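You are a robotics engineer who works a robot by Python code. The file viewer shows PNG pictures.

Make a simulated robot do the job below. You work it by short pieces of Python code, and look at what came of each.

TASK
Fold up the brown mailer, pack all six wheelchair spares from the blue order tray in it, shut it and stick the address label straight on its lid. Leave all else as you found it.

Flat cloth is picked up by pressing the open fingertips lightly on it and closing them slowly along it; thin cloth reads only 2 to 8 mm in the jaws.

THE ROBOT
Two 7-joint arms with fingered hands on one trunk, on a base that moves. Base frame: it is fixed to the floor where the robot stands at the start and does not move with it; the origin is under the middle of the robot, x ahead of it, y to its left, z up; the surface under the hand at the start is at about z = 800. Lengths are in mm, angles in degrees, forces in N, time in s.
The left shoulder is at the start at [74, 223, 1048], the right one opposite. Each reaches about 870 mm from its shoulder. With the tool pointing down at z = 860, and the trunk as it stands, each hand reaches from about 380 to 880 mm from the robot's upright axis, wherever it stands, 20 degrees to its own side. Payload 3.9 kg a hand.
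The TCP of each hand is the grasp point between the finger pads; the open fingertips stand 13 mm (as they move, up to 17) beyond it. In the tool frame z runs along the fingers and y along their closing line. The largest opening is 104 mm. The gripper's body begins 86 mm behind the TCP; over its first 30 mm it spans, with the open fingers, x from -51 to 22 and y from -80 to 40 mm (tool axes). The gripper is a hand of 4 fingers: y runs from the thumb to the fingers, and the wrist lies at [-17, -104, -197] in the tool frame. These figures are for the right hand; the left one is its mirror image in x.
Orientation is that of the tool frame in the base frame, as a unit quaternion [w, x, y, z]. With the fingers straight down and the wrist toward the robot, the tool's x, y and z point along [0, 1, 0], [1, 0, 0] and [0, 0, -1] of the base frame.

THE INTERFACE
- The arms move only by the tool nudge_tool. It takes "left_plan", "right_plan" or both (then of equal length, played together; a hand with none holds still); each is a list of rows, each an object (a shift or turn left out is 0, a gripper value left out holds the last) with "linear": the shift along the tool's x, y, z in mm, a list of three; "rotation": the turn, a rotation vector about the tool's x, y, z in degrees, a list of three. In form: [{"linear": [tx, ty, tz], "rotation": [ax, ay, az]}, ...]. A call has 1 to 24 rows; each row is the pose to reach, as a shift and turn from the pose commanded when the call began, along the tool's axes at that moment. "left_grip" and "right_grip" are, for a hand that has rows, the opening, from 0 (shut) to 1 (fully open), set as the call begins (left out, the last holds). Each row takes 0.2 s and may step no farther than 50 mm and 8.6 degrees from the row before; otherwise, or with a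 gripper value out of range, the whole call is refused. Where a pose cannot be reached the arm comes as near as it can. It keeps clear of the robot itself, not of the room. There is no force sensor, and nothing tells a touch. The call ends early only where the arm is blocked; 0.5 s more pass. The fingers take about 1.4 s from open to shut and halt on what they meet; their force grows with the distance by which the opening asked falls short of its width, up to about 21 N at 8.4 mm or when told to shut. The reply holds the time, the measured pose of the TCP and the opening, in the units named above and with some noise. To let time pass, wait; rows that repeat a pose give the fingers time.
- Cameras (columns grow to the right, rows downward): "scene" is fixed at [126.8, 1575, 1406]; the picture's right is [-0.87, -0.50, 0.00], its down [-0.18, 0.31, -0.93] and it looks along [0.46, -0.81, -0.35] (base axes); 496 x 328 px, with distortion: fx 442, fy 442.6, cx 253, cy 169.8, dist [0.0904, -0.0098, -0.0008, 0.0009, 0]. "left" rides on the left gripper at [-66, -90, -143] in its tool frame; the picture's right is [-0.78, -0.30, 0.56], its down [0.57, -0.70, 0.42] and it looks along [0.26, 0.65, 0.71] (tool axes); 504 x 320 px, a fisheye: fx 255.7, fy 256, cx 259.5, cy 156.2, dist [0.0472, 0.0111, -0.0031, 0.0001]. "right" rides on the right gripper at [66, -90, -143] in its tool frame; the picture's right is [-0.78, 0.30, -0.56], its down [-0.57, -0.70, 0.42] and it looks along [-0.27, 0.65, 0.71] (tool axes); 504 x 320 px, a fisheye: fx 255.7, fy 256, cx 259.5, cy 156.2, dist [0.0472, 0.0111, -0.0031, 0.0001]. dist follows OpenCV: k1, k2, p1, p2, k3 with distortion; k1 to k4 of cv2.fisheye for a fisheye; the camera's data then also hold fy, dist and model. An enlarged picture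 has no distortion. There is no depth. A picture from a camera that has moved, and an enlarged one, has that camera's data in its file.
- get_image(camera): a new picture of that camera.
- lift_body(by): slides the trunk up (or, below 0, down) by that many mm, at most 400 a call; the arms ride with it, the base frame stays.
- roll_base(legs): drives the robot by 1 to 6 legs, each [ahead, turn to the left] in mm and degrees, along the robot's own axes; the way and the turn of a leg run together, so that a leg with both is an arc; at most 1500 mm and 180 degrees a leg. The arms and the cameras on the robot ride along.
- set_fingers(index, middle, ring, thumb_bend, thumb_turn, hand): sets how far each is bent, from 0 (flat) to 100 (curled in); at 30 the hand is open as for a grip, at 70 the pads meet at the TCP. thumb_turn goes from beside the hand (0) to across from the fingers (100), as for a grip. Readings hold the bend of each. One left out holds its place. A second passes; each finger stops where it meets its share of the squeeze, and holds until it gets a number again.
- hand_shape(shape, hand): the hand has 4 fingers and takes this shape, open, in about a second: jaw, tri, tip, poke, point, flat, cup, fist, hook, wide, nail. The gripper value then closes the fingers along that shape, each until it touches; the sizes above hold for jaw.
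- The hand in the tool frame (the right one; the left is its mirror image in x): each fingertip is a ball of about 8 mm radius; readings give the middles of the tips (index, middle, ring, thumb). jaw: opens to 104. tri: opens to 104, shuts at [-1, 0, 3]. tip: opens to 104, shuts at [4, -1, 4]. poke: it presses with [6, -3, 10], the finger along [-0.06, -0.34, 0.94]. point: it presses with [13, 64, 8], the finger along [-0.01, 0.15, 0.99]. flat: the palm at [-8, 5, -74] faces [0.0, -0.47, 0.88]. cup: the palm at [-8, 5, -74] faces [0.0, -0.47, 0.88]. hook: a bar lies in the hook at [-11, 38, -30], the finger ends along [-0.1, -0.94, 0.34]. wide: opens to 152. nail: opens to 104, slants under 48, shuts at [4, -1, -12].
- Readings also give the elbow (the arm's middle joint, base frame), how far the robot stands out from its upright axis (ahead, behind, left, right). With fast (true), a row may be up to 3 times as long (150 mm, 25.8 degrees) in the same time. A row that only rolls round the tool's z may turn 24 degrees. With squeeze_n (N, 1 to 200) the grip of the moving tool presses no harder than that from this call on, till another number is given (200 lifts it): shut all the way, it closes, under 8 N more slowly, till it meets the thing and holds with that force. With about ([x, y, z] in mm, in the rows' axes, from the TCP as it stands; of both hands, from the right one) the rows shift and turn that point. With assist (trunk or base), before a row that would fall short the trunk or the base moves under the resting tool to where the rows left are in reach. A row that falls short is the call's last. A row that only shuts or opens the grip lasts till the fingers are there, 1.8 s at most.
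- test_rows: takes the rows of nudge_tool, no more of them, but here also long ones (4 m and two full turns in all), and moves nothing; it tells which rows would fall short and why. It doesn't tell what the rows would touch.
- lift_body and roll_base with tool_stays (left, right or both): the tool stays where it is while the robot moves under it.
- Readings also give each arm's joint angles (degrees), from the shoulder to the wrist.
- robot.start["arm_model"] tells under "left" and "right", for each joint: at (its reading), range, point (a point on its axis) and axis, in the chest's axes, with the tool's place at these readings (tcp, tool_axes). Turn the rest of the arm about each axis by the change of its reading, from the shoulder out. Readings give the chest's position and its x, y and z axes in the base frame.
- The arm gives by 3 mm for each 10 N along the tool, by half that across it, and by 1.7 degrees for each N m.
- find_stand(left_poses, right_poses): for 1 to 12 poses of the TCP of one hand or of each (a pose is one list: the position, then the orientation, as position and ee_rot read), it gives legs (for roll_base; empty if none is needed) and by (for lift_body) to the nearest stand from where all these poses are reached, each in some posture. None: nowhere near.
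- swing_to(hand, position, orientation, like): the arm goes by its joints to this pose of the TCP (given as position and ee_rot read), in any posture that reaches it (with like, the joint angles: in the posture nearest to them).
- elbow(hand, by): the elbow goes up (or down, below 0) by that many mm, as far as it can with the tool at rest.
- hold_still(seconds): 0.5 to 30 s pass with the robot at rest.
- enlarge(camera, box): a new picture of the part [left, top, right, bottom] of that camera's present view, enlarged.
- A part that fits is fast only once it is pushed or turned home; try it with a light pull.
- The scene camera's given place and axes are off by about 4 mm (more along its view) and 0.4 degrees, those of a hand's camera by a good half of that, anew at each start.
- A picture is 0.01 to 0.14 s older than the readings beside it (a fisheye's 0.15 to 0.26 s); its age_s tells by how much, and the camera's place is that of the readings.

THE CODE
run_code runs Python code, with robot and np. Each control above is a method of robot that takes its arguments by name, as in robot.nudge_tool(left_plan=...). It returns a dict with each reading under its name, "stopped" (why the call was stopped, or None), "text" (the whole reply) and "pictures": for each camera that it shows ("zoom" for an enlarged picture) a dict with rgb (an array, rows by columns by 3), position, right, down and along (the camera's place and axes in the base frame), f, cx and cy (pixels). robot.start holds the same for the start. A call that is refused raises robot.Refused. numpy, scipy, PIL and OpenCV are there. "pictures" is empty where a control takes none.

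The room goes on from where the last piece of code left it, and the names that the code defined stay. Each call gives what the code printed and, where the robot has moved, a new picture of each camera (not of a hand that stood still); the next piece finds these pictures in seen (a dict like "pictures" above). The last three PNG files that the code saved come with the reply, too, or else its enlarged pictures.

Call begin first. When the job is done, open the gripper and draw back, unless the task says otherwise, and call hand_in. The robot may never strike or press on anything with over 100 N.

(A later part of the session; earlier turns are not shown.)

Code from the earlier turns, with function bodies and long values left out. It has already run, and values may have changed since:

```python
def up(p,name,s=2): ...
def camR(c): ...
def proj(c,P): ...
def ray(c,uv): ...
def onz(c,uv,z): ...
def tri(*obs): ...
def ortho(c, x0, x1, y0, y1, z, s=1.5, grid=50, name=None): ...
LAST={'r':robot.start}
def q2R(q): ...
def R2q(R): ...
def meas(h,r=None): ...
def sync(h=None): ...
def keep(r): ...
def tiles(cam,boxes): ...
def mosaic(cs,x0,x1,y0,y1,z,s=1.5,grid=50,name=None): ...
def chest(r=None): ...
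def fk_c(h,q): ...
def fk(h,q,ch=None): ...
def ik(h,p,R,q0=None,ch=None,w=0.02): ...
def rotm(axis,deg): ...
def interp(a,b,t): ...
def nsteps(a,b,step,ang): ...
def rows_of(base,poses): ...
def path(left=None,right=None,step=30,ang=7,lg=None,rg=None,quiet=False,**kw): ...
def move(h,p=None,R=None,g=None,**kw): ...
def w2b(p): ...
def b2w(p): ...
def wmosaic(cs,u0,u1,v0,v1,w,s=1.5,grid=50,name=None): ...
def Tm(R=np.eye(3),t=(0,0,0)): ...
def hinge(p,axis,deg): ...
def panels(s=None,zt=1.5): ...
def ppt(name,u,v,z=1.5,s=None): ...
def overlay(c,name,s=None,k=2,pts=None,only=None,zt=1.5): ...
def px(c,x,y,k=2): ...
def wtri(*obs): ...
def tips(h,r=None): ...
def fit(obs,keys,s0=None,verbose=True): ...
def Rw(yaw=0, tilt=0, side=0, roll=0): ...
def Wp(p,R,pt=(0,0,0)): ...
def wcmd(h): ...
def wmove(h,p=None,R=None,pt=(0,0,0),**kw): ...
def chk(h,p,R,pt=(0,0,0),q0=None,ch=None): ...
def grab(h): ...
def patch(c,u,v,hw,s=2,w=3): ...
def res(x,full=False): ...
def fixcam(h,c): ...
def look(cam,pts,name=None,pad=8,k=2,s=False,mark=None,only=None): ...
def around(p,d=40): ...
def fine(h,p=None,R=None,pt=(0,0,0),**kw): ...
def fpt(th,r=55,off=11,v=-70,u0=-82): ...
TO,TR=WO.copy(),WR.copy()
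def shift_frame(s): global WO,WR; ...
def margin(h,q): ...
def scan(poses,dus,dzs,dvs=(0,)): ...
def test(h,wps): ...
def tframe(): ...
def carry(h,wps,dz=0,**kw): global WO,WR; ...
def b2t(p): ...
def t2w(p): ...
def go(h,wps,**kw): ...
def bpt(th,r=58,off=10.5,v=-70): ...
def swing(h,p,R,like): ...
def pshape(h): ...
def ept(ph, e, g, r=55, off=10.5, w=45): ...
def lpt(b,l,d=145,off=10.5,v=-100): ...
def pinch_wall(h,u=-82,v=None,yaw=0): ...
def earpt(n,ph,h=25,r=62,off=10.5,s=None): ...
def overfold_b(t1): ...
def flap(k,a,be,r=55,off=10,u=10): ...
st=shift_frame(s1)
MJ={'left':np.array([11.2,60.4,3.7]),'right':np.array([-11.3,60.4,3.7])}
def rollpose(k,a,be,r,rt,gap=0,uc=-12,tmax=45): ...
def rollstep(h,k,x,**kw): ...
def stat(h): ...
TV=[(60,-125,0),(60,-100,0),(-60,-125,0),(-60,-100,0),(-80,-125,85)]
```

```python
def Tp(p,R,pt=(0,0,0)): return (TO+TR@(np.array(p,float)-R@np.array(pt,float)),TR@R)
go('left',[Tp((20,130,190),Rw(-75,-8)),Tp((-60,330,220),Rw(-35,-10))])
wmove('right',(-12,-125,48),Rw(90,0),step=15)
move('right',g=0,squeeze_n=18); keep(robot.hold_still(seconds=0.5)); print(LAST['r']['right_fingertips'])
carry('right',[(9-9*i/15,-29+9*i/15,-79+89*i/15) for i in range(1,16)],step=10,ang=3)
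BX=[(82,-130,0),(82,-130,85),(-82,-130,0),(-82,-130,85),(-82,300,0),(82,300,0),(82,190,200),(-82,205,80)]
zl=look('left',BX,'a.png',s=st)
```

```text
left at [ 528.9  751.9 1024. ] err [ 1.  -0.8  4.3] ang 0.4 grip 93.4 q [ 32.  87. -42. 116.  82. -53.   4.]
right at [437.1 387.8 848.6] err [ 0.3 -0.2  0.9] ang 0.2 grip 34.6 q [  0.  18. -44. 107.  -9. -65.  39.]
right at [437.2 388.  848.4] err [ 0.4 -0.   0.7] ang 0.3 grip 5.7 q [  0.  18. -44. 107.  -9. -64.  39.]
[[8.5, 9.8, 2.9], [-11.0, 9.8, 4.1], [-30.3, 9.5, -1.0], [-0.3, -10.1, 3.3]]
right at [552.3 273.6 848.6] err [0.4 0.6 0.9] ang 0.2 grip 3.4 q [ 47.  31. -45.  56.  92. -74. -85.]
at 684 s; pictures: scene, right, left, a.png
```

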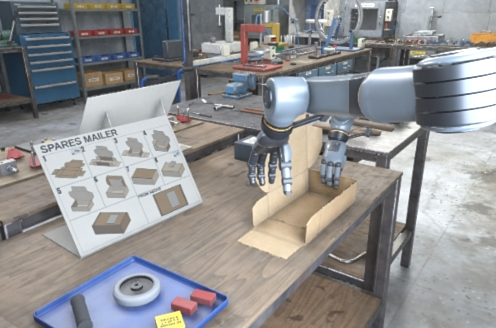

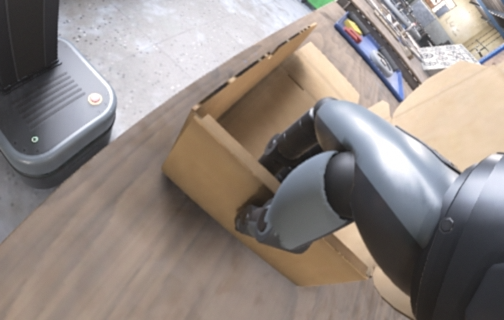

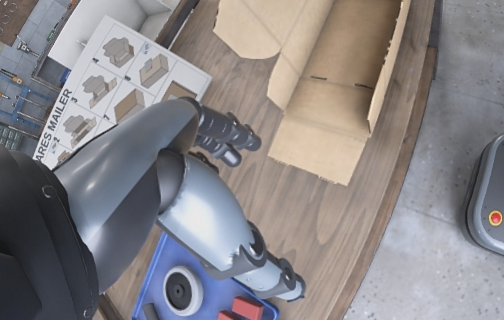

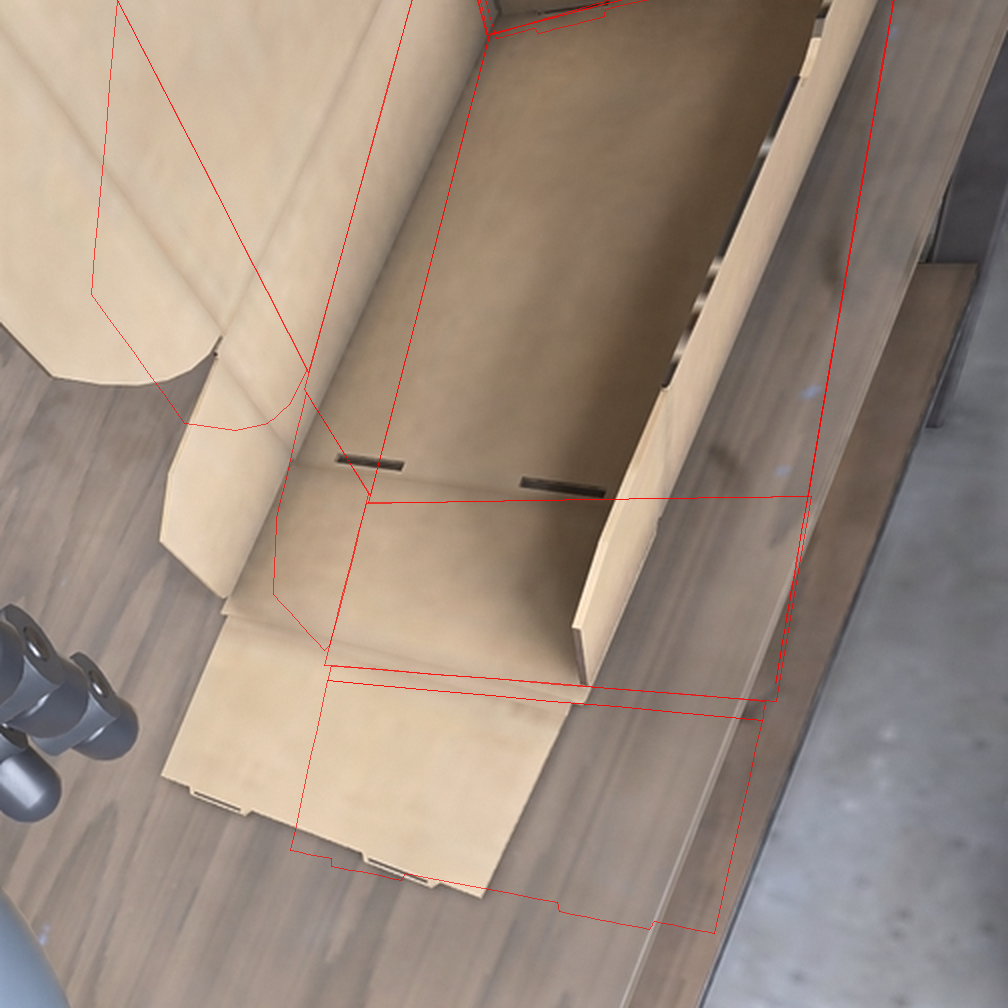

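```python
move('right',g=0.35,squeeze_n=200); keep(robot.hold_still(seconds=0.5))
wmove('right',wcmd('right')[0]+[0,0,75],step=15)
zl=look('left',BX,'a.png',s=False)
```

```text
right at [552.2 273.2 848.4] err [0.3 0.2 0.7] ang 0.2 grip 36.7 q [ 47.  31. -45.  56.  92. -74. -85.]
right at [552.4 273.2 923.8] err [0.5 0.2 1.1] ang 0.3 grip 37.3 q [ 47.  39. -43.  70.  94. -78. -75.]
at 691 s; pictures: scene, right, a.png
```

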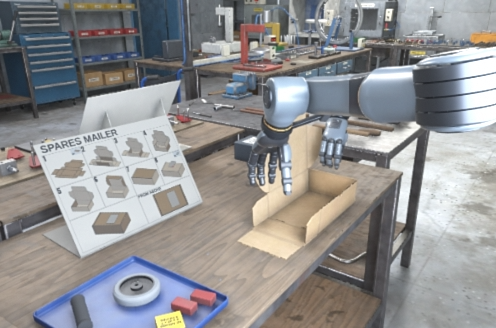

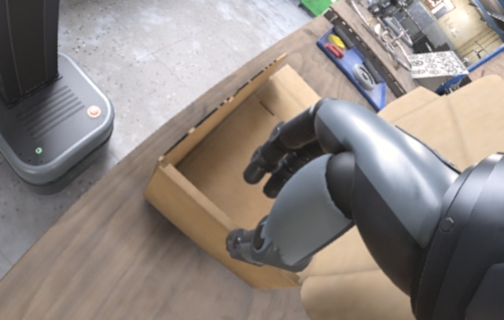

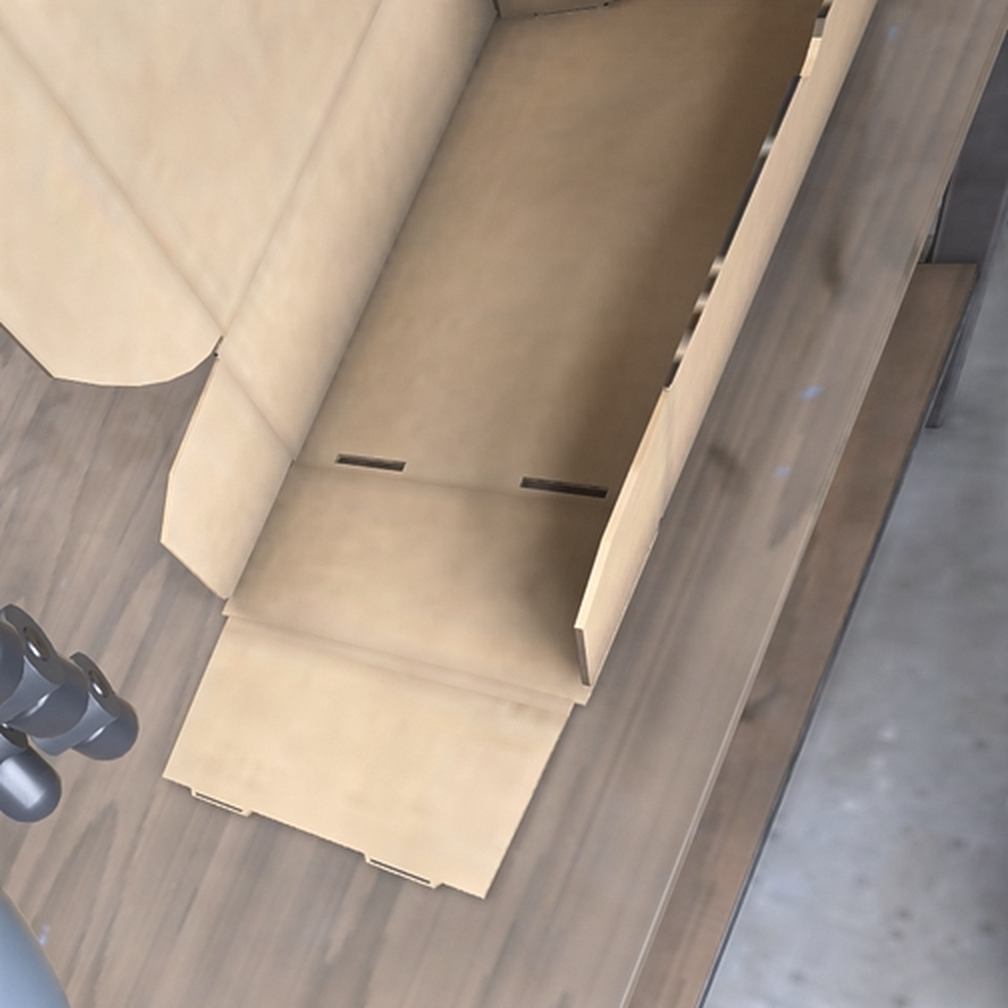

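```python
o=[(zl,338,459,'base',60,121.5,3),(zl,405,466,'base',27,121.5,3),(zl,522,482,'base',-27,121.5,3),(zl,607,493,'base',-60,121.5,3),(zl,163,776,'il',77,290,3),(zl,484,898,'il',-77,290,3),(zl,161,541,'ebl',142,202.5,1.5),(zl,579,628,'efl',-142,202.5,1.5),(zl,54,378,'dl',230,186,3),(zl,535,14,'base',60,-120,3),(zl,610,4,'base',27,-120,3),(zl,667,389,'f',-160,125,1.5),(zl,216,353,'b',158,125,1.5)]
st=shift_frame(fit(o,['u','v','yaw','f','b','lid'],{**st,'u':25,'yaw':-11}))
RS=Rw(90,-5,0)@rotm([0,1,0],0)
go('left',[Wp((-70,170,150),Rw(-55,-12))])
TB=[(70,-125,0),(-70,-125,0),(0,-110,15)]
z0=look('left',TB+[(70,-125,90),(-70,-125,90)],'a.png',pad=4,s=st,only=['pr','ir'])
move('right',g=1); fine('right',(-5,-123,105),RS,MJ['right']); print(tips('right'))
```

```text
{'u': 22.0, 'v': -3.9, 'yaw': -10.0, 'f': 86.5, 'b': 85.0, 'lid': 1.7} res [1.  0.7 1.1 0.5 1.8 1.4 0.3 0.4 0.4 1.  1.  1.2 1.4]
box in table frame [ 22.3 -20.    0. ] yaw 0.0
left at [524.3 572.3 949.9] err [ 1.4 -0.   0.2] ang 0.6 grip 93.4 q [ 43.  56. -56. 108.  66. -61.   1.]
right at [553.5 272.3 923.8] err [ 1.6 -0.7  1.1] ang 0.2 grip 100.8 q [ 47.  39. -43.  70.  94. -78. -75.]
right at [543.1 216.4 914.3] err [0.5 0.5 0.6] ang 0.2 grip 100.8 q [ 42.  46. -42.  77.  90. -74. -67.]
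[[ -28.  -123.5  107.4]
 [  -4.6 -122.2  105.7]
 [  19.3 -122.6  110.3]
 [ -15.9 -243.8  118.6]]
at 701 s; pictures: scene, right, left, a.png
```

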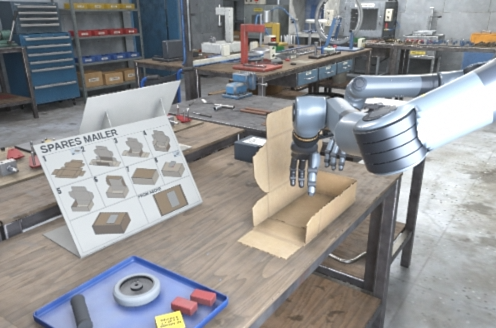

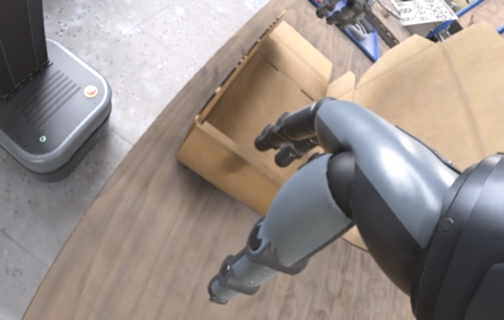

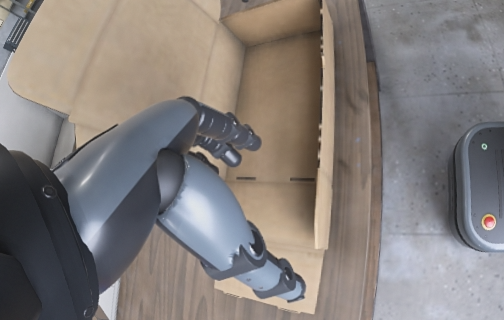

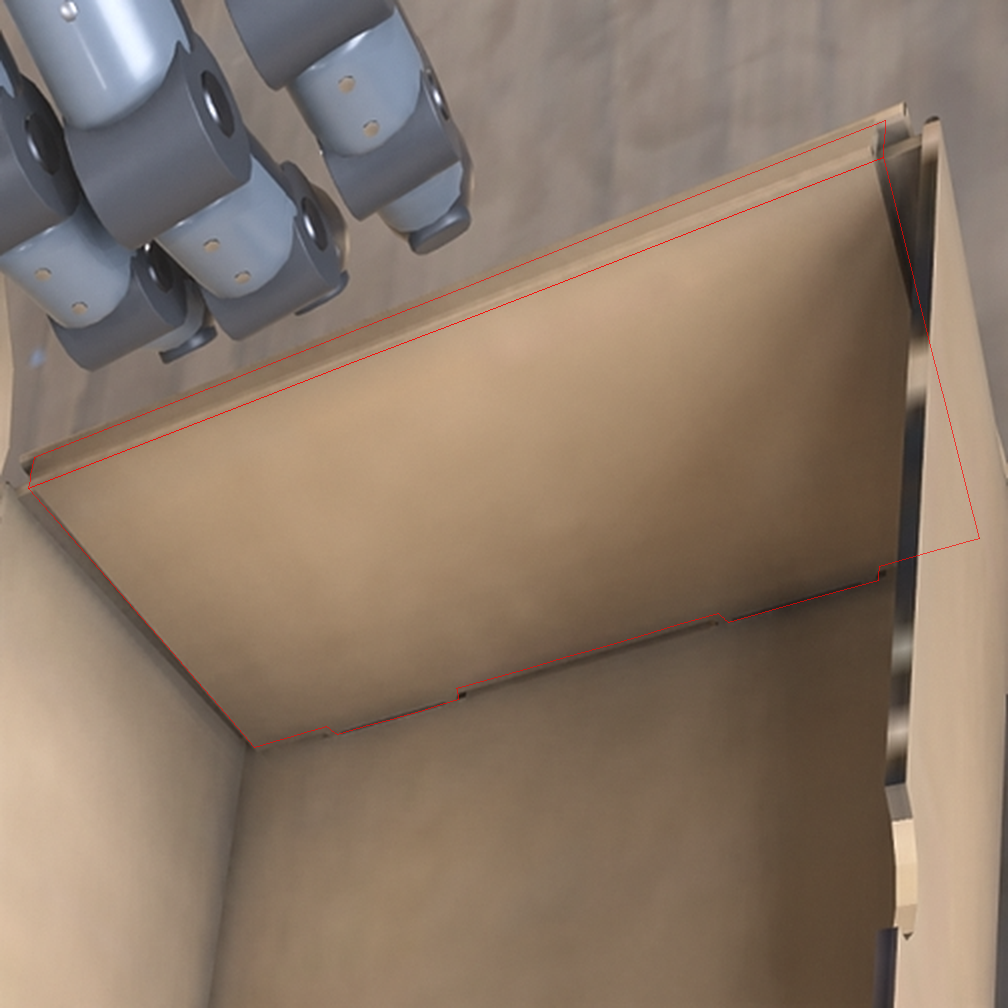

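```python
for w in (94,90,86,83):
    wmove('right',(-5,-122.5,w),RS,MJ['right'],step=4,quiet=True); print(w,tips('right')[1])
z0=look('left',TB+[(70,-125,90),(-70,-125,90)],'a.png',pad=4)
wmove('right',(-5,-122.5,125),RS,MJ['right'],step=10,quiet=True)
z0=look('left',TB,'b.png',pad=4)
```

```text
94 [  -5.8 -121.6   94.9]
90 [  -7.6 -121.6   89.5]
86 [  -5.  -121.2   89.1]
83 [  -4.9 -120.8   89.2]
at 711 s; pictures: scene, right, a.png, b.png
```

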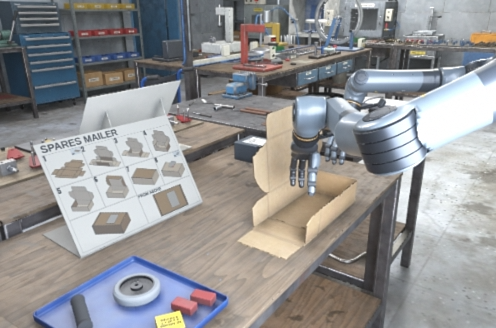

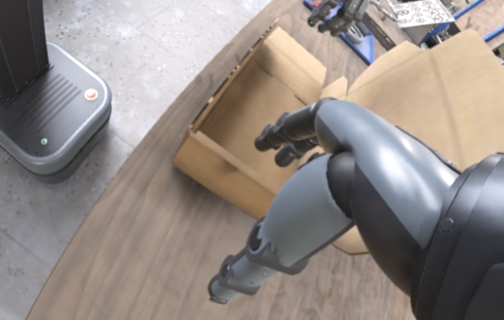

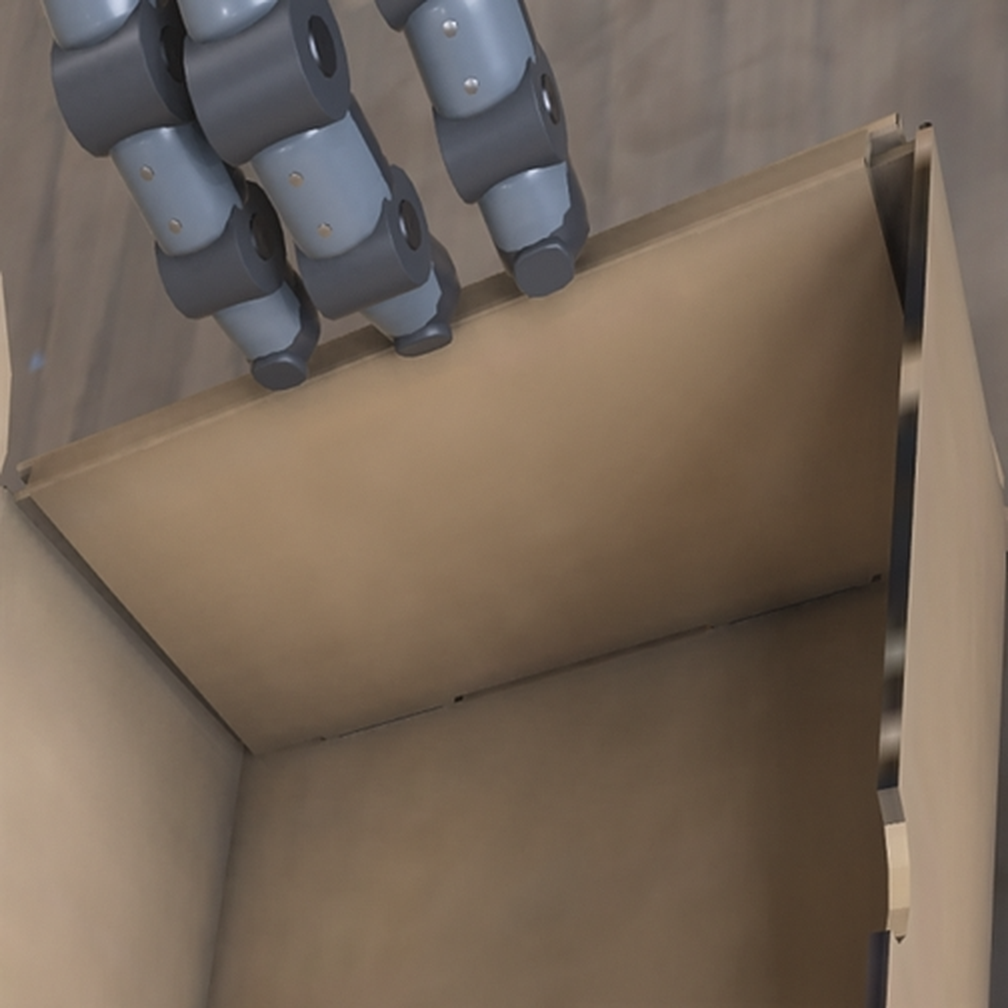

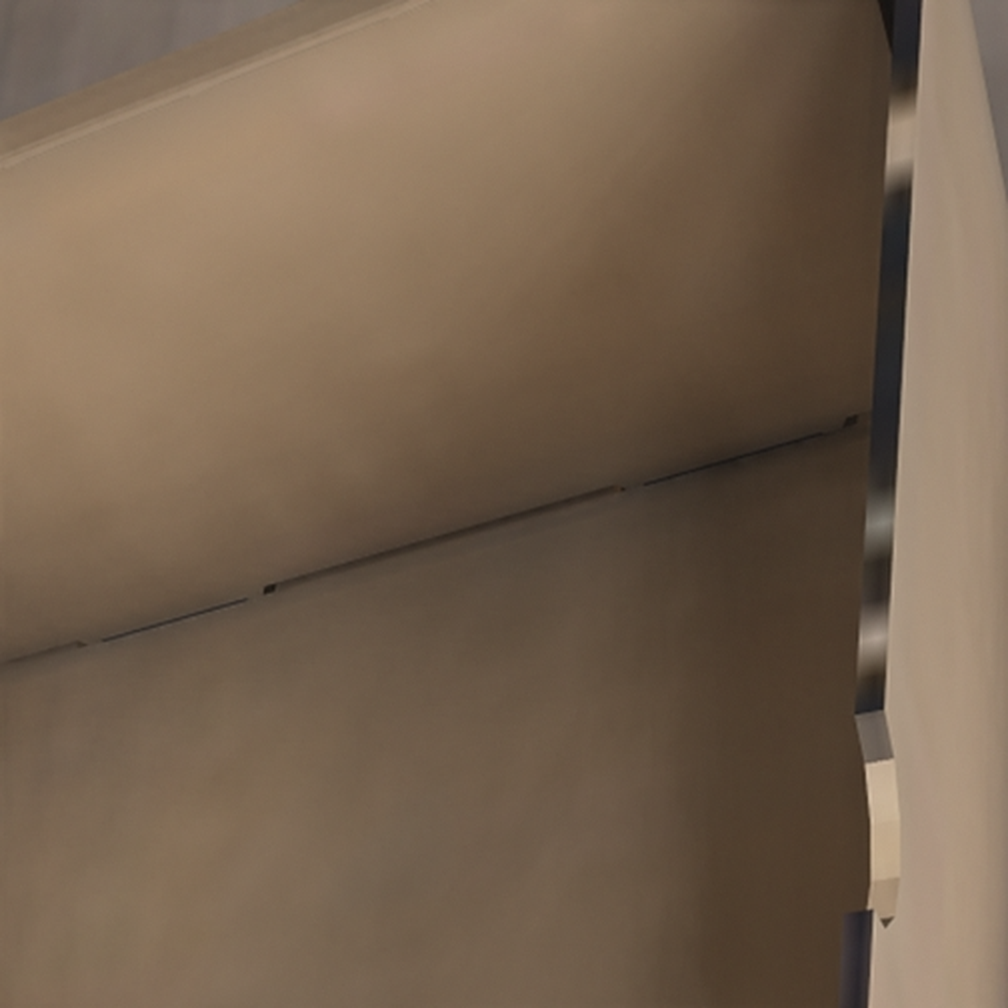

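```python
go('left',[Tp((-70,260,200),Rw(-45,-12)),Tp((-70,400,220),Rw(-35,-10))])
move('right',g=0.4)
go('right',[Wp((-60,-90,140),Rw(55,0)),Wp((-84,5,130),Rw(0,0))])
wmove('right',(-84,5,45),Rw(0),step=15)
move('right',g=0,squeeze_n=18); keep(robot.hold_still(seconds=0.5)); print(LAST['r']['right_fingertips'])
wmove('right',None,Rw(4),ang=2)
carry('right',[(22-22*i/15,-20+138*(i/15)**1.5,81*i/15) for i in range(1,16)],step=10,ang=3)
zl=look('left',BX,'a.png',s=st)
```

```text
left at [ 524.4  822.5 1023.5] err [-0.3 -0.8  3.8] ang 0.4 grip 93.4 q [ 25.  93. -38. 111.  94. -50. -10.]
right at [542.1 216.3 933.8] err [-0.5 -0.1  0.1] ang 0.2 grip 40.6 q [ 43.  48. -42.  79.  92. -75. -65.]
right at [493.6 410.5 931.3] err [0.4 1.1 1.6] ang 0.4 grip 41.4 q [ 22.  23. -52. 107.  -0. -82.  61.]
right at [493.3 410.5 845.7] err [0.1 1.1 1. ] ang 0.3 grip 41.4 q [ 20.  22. -56.  95.  -5. -69.  66.]
right at [493.3 410.6 845.9] err [0.1 1.2 1.2] ang 0.4 grip 0.0 q [ 20.  22. -56.  95.  -5. -69.  66.]
[[6.9, 3.6, 4.1], [-11.1, 3.6, 3.7], [-30.3, 4.5, -0.7], [-0.2, -10.4, 2.7]]
right at [493.7 410.5 846.1] err [0.5 1.1 1.4] ang 0.5 grip 0.0 q [ 20.  23. -56.  96.  -3. -66.  63.]
right at [539.6 456.2 846.5] err [-1.8  0.4  1.8] ang 0.6 grip 0.0 q [ 53.  28. -69.  73.  88. -46. -44.]
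at 736 s; pictures: scene, right, left, a.png
```

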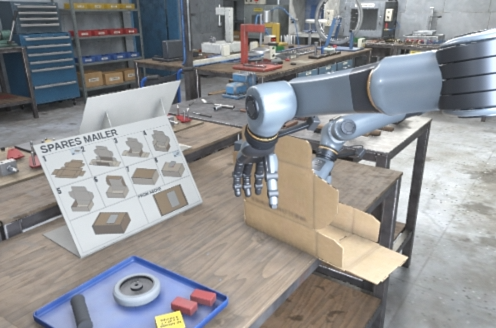

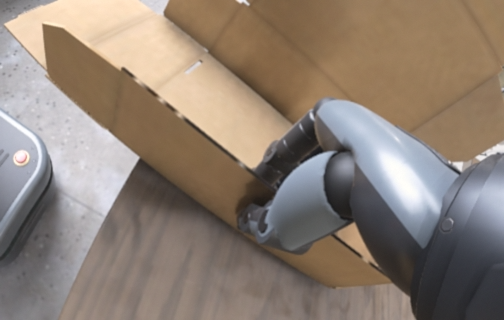

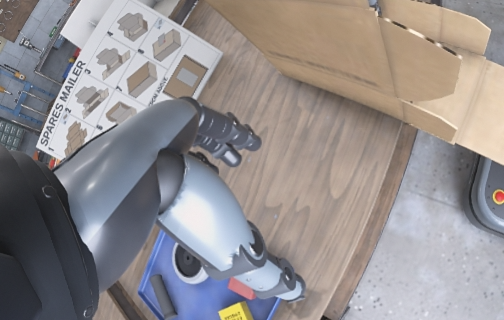

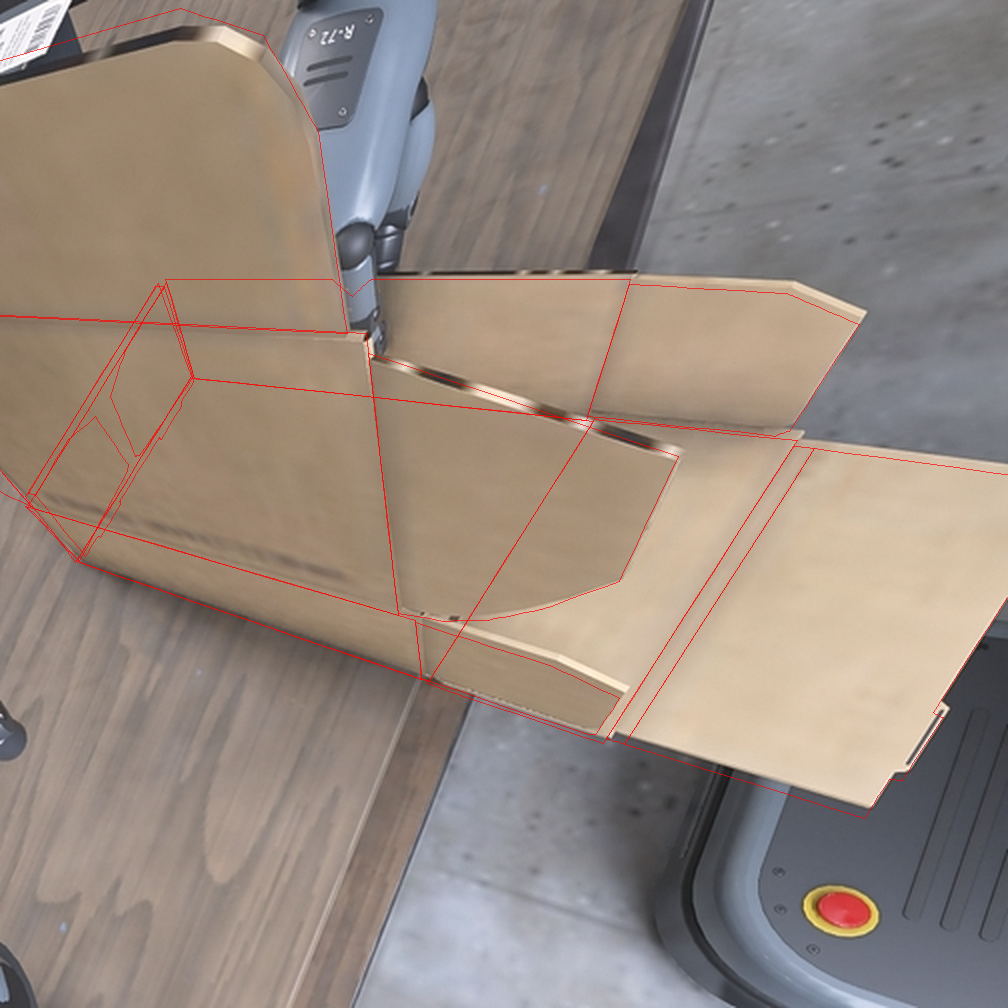

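```python
move('right',g=1,squeeze_n=200); keep(robot.hold_still(seconds=0.5))
RLr=Rw(0,-8,-4.5)
fine('right',(-14,-35,24),RLr,MJ['right'],step=15)
wmove('right',(-14,-35,0),RLr,MJ['right'],step=6); print(tips('right'))
pshape('left'); IDL=np.array([-16.3,94,-23.])
sync('left'); print(wcmd('left')[0],b2w(chest()[0]),b2w(LAST['r']['left_elbow']))
zr=look('right',[(82,205,0),(82,0,0),(82,190,200),(-82,205,80),(-82,130,0),(-82,50,80)],'a.png',s=st)
```

```text
right at [541.  455.8 846.4] err [-0.4 -0.   1.7] ang 0.6 grip 95.6 q [ 53.  28. -70.  73.  88. -46. -44.]
right at [569.8 458.2 835. ] err [-1.2 -1.   0.2] ang 0.3 grip 95.6 q [ 58.  22. -75.  65.  78. -45. -34.]
right at [569.8 462.2 819.3] err [-1.2  3.   8.5] ang 2.0 grip 93.6 q [ 56.  19. -74.  61.  79. -43. -38.]
[[ -14.7   -8.9   10.2]
 [ -13.3  -32.    11.1]
 [ -11.4  -56.2   16.6]
 [-130.8  -20.8   25.7]]
[[-15.9, 88.2, -14.1], [11.4, -7.0, -55.4], [30.0, -10.0, -61.2], [-17.3, 30.3, -26.4]] [6.0, 100.0, 100.0, 100.0, 87.0]
[268.2 113.5 224.7] [-195.   568.5  505.7] [327.  508.6 520.5]
at 756 s; pictures: scene, right, left, a.png
```

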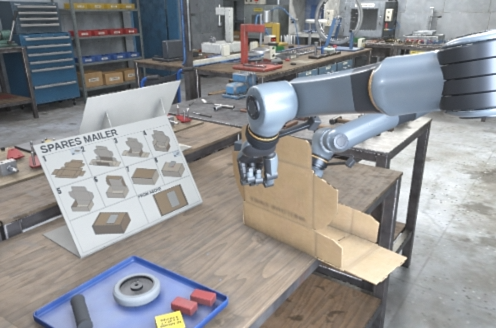

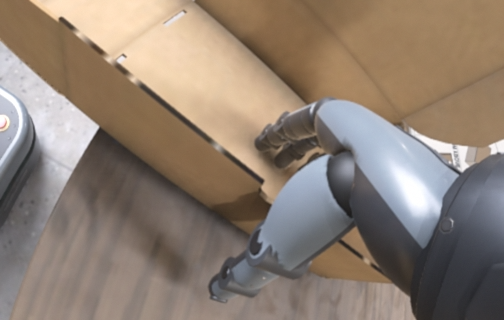

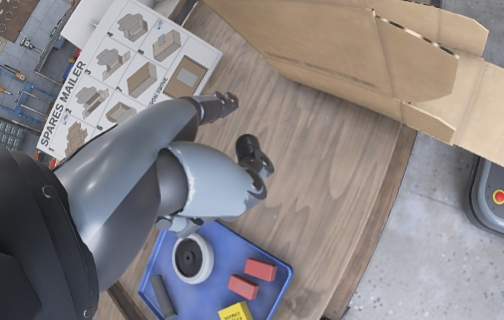

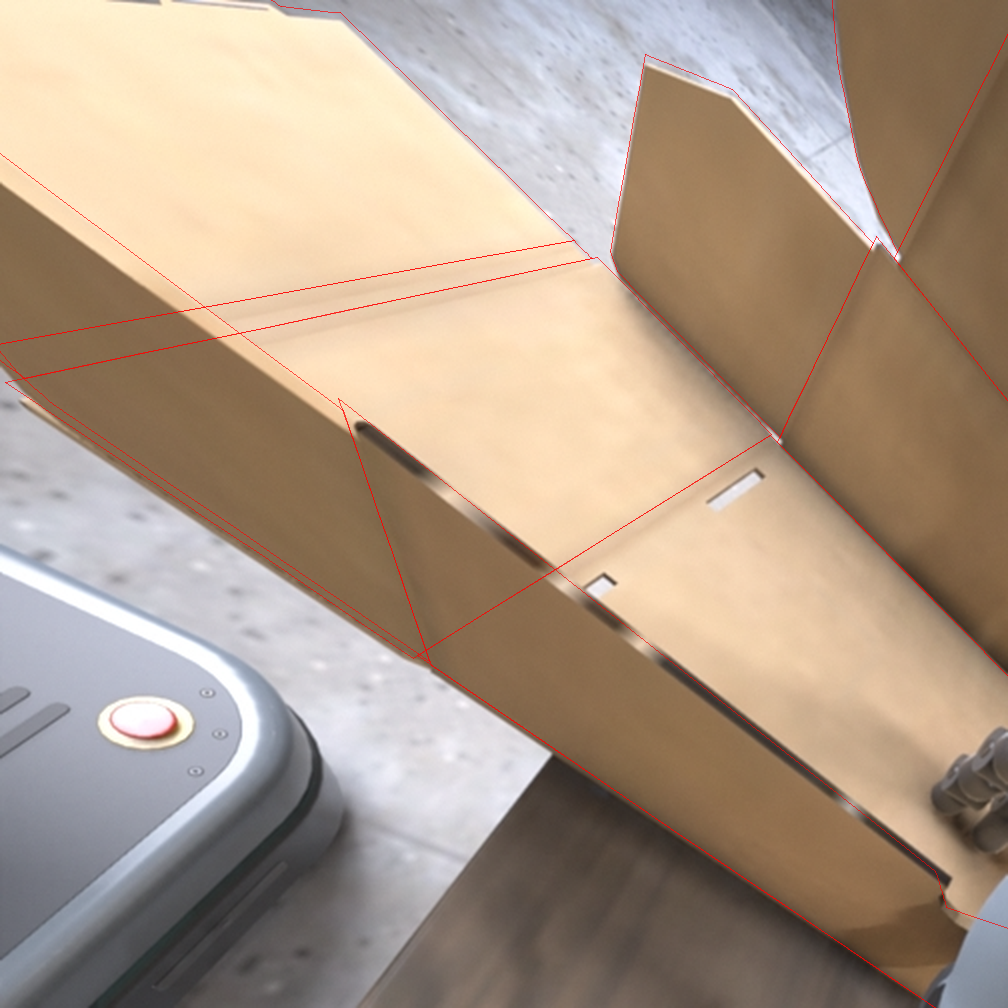

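```python
st=shift_frame(fit([(zr,760,472,'base',60,121.5,3),(zr,711,507,'base',27,121.5,3),(zr,610,578,'base',-27,121.5,3),(zr,644,64,'ebl',142,202.5,1.5),(zr,341,18,'il',77,290,3),(zr,358,424,'f',-160,125,1.5),(zr,20,402,'sl',-83,207,1.5),(zr,880,246,'b',160,125,1.5)],['u','v','yaw','f','b','sl'],st))
def Rm(yaw=0,tilt=0,side=0): return Rw(-yaw,tilt,-side)
def M(p): return np.array([p[0],-p[1],p[2]],float)
r=keep(robot.elbow(hand='left',by=-170)); sync('left'); print(r['left_joint angles'],b2w(r['left_elbow']))
IDL=np.array(LAST['r']['left_fingertips'][0]); print(IDL)
RE=Rm(100,-7)
go('left',[Wp((200,130,110),Rm(105,-7),IDL),Wp((125,190,50),RE,IDL),Wp((110,190,21),RE,IDL)]); fine('left')
go('left',[Wp(earpt('ebl',t,h=18,r=65),Rm(100-t*0.14,-7),IDL) for t in range(-8,41,6)],step=10)
print(tips('left')[0])
ER=[(82,205,0),(82,60,0),(90,190,120),(0,125,80),(-82,125,80),(-82,125,0)]
z1=look('right',ER,'a.png',s={**st,'ebl':40})
```

```text
{'u': -0.4, 'v': -3.2, 'yaw': 0.4, 'f': 86.4, 'b': 86.6, 'sl': -0.3} res [0.4 0.5 0.5 0.6 0.1 0.1 0.3 0.6]
box in table frame [  3.1 117.1   0. ] yaw 81.4
[7.4, 59.0, -1.0, 109.1, 69.0, -79.7, -14.5] [291.  510.8 364.4]
[-17.7  94.4 -24.2]
left at [333.1 744.8 807.7] err [ 1.3  1.5 -0.5] ang 0.4 grip 50.5 q [-34.  34. -14. 123.  22. -51.  -0.]
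left at [331.9 745.3 807.9] err [ 0.1  2.  -0.3] ang 0.3 grip 50.5 q [-34.  34. -14. 123.  22. -52.   0.]
left at [319.2 674.5 809. ] err [-1.5  0.3  0.3] ang 0.2 grip 50.7 q [-34.  22. -22. 124.   3. -56.  10.]
[ 49.5 182.5  21.4]
at 770 s; pictures: scene, left, a.png
```

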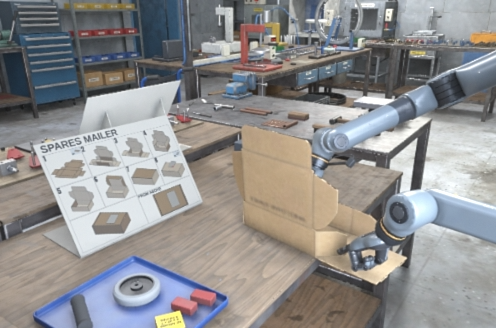

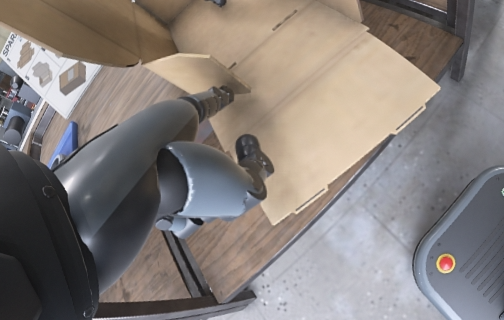

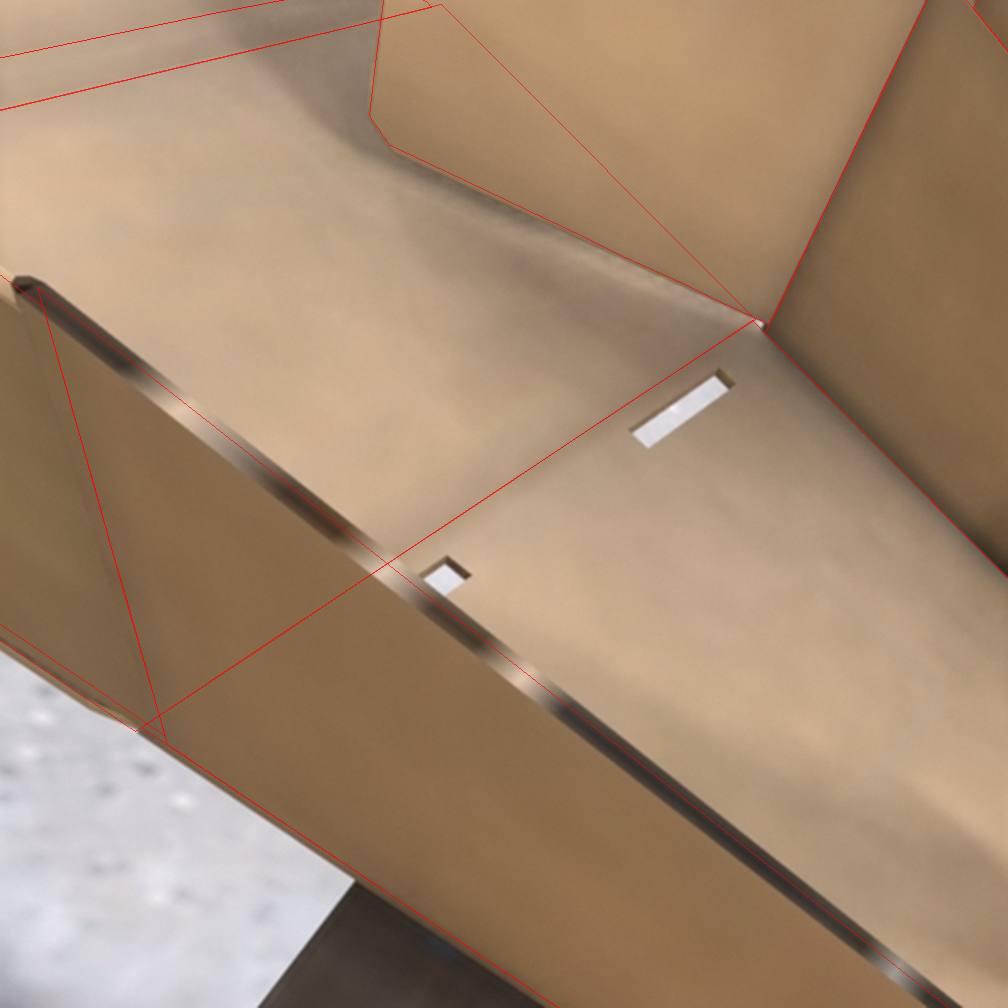

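```python
go('left',[Wp(earpt('ebl',t,h=17,r=63,off=9.5),Rm(100-t*0.1,-7),IDL) for t in range(46,125,6)]+[Wp(earpt('ebl',127,h=17,r=63,off=9.5),Rm(87,-7),IDL)],step=10)
go('left',[Wp(earpt('ebl',t,h=19,off=12),Rm(88,-7),IDL) for t in (112,97,82)]+[Wp((10,190,50),Rm(90,-7),IDL)],step=15)
st['ebl']=90
RE=Rm(95,-7)
go('left',[Wp((0,228,55),RE,IDL),Wp((-106,230,45),RE,IDL),Wp((-108,190,21),RE,IDL)]); fine('left')
go('left',[Wp(earpt('efl',t,h=19,r=65),Rm(95-t*0.16,-7),IDL) for t in range(-6,43,6)],step=10)
print(tips('left')[0])
z1=look('right',[(82,205,0),(82,60,0),(90,130,120),(0,125,80),(-82,190,80),(-82,125,0)],'a.png',s={**st,'efl':42})
```

```text
left at [392.6 620.5 808.4] err [-1.5  0.6 -0.6] ang 0.5 grip 53.3 q [-19.  13. -25. 113.  -5. -62.  19.]
left at [298.5 633.  836.3] err [-0.6  1.6 -0.9] ang 0.4 grip 51.6 q [-37.  18. -29. 130.  -9. -60.  17.]
left at [273.8 526.1 806.2] err [-0.4  1.5 -2. ] ang 0.4 grip 51.6 q [-33.  12. -44. 119. -24. -58.  26.]
left at [274.8 524.3 809.1] err [ 0.6 -0.3  0.9] ang 0.3 grip 51.6 q [-33.  12. -44. 119. -24. -58.  26.]
left at [294.2 569.8 811.6] err [ 0.5 -0.6  1.7] ang 0.2 grip 56.2 q [-34.  13. -38. 121. -22. -58.  27.]
[-47.5 171.8  30.4]
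at 787 s; pictures: scene, left, a.png
```

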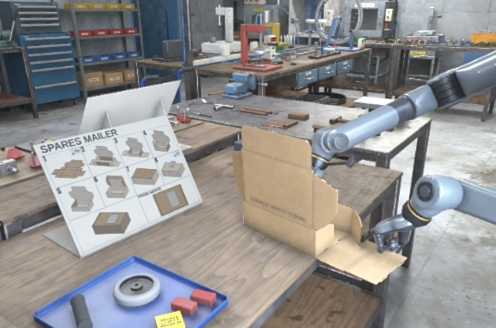

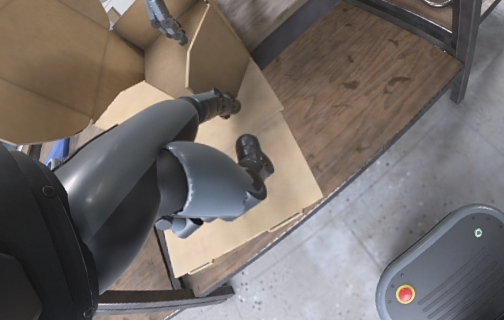

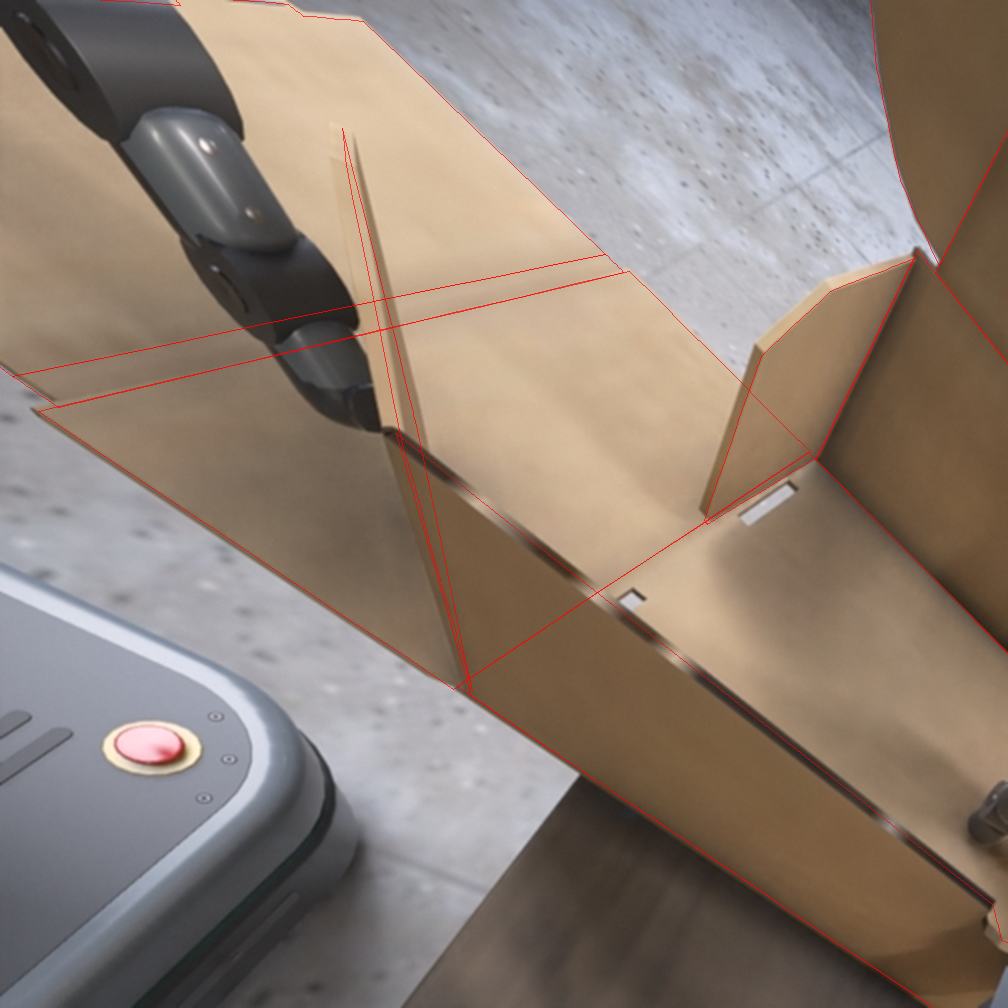

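```python
go('left',[Wp(earpt('efl',t,h=18,r=63,off=9.5),Rm(95-t*0.14,-7),IDL) for t in list(range(48,127,6))+[128]],step=10)
go('left',[Wp(earpt('efl',t,h=22,off=12),Rm(82,-7),IDL) for t in (110,95,80)]+[Wp((0,200,55),Rm(92,-5),IDL)],step=15)
st['efl']=90
z1=look('right',[(82,205,0),(82,60,0),(90,130,120),(0,125,80),(-82,150,80),(-82,125,0)],'a.png',s=st)
IDL=np.array(LAST['r']['left_fingertips'][0]); print(IDL)
SW=[(flap('l',a,0.2*max(a,0),u=20),Rm(125-max(a,0)*0.18,26-max(a,0)*0.12)) for a in range(-6,91,6)]
pre=[((70,230,75),Rm(105,8)),((150,240,50),Rm(115,18)),((140,255,-25),Rm(125,26)),((60,272,-30),Rm(125,26))]
test('left',[Wp(p,R,IDL) for p,R in pre+SW])
```

```text
left at [375.9 549.1 812. ] err [-1.  -1.1  1.9] ang 0.3 grip 53.6 q [-16.  13. -39. 110. -20. -68.  45.]
left at [290.1 627.4 841.3] err [1.2 0.3 2.5] ang 0.4 grip 50.9 q [-35.  33. -36. 131. -12. -56.  33.]
[-17.9  96.5 -25.8]
every row is in reach
left fingertips at the last pose, as now bent (base frame): [[459.0, 583.0, 942.0], [384.0, 665.0, 945.0], [391.0, 683.0, 949.0], [405.0, 617.0, 926.0]]
at 798 s; pictures: scene, left, a.png
```

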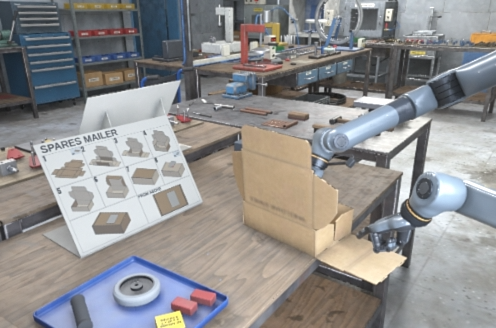

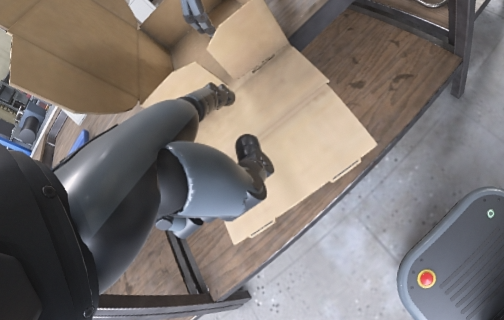

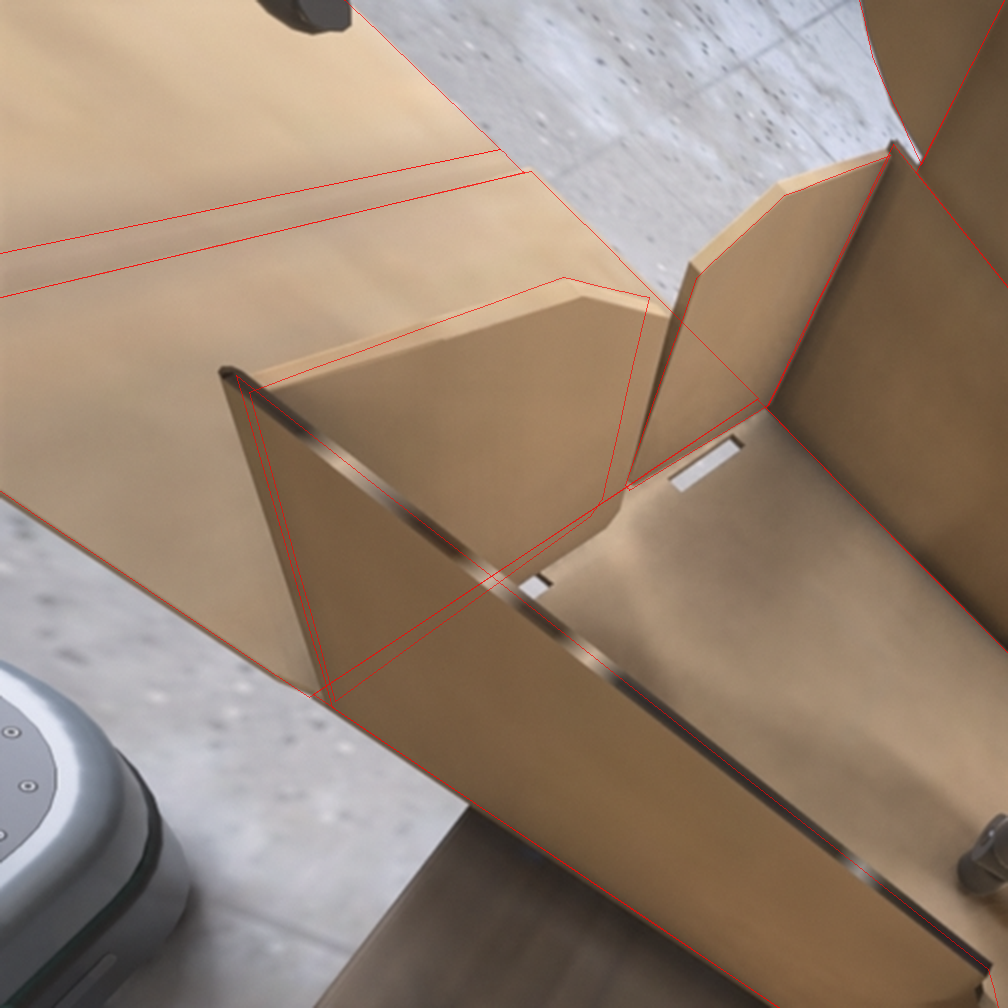

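```python
st['efl']=94
go('left',[Wp(p,R,IDL) for p,R in pre]); fine('left'); print(tips('left')[0])
go('left',[Wp(p,R,IDL) for p,R in SW],step=12,ang=4)
print(tips('left')[0],SW[-1][0],LAST['r']['left_joint angles'])
z1=look('right',[(82,150,0),(82,60,0),(90,130,120),(-82,130,100),(-82,125,0)],'a.png',s={**st,'sl':90,'pl':9,'il':9})
go('left',[Wp((25,170,135),Rm(108,15),IDL),Wp((45,215,120),Rm(104,12),IDL)],step=10)
z2=look('right',[(82,170,0),(82,60,0),(90,150,120),(-82,150,100),(-82,125,0)],'b.png',s={**st,'sl':68,'pl':0,'il':0})
```

```text
left at [284.6 725.4 706.1] err [-0.7 -2.5  1.9] ang 0.2 grip 50.9 q [-24.  51. -44.  84.   7.  32.  13.]
left at [285.8 729.7 703.2] err [ 0.5  1.8 -1. ] ang 0.2 grip 50.9 q [-24.  52. -44.  83.   7.  32.  13.]
[ 61.9 271.7 -31.1]
left at [396.2 647.2 890.7] err [ 0.1  1.9 -1.1] ang 0.8 grip 51.3 q [-26.  51. -27. 128.   7. -26.  26.]
[ 24.4 120.7 140.8] [ 20.  119.9 142.3] [-26.1, 51.2, -27.4, 128.1, 7.0, -26.5, 25.7]
left at [302.5 691.5 874.7] err [-0.2  3.   0.3] ang 0.4 grip 50.5 q [-48.  49. -20. 134.  -1. -21.  25.]
at 821 s; pictures: scene, left, a.png, b.png
```

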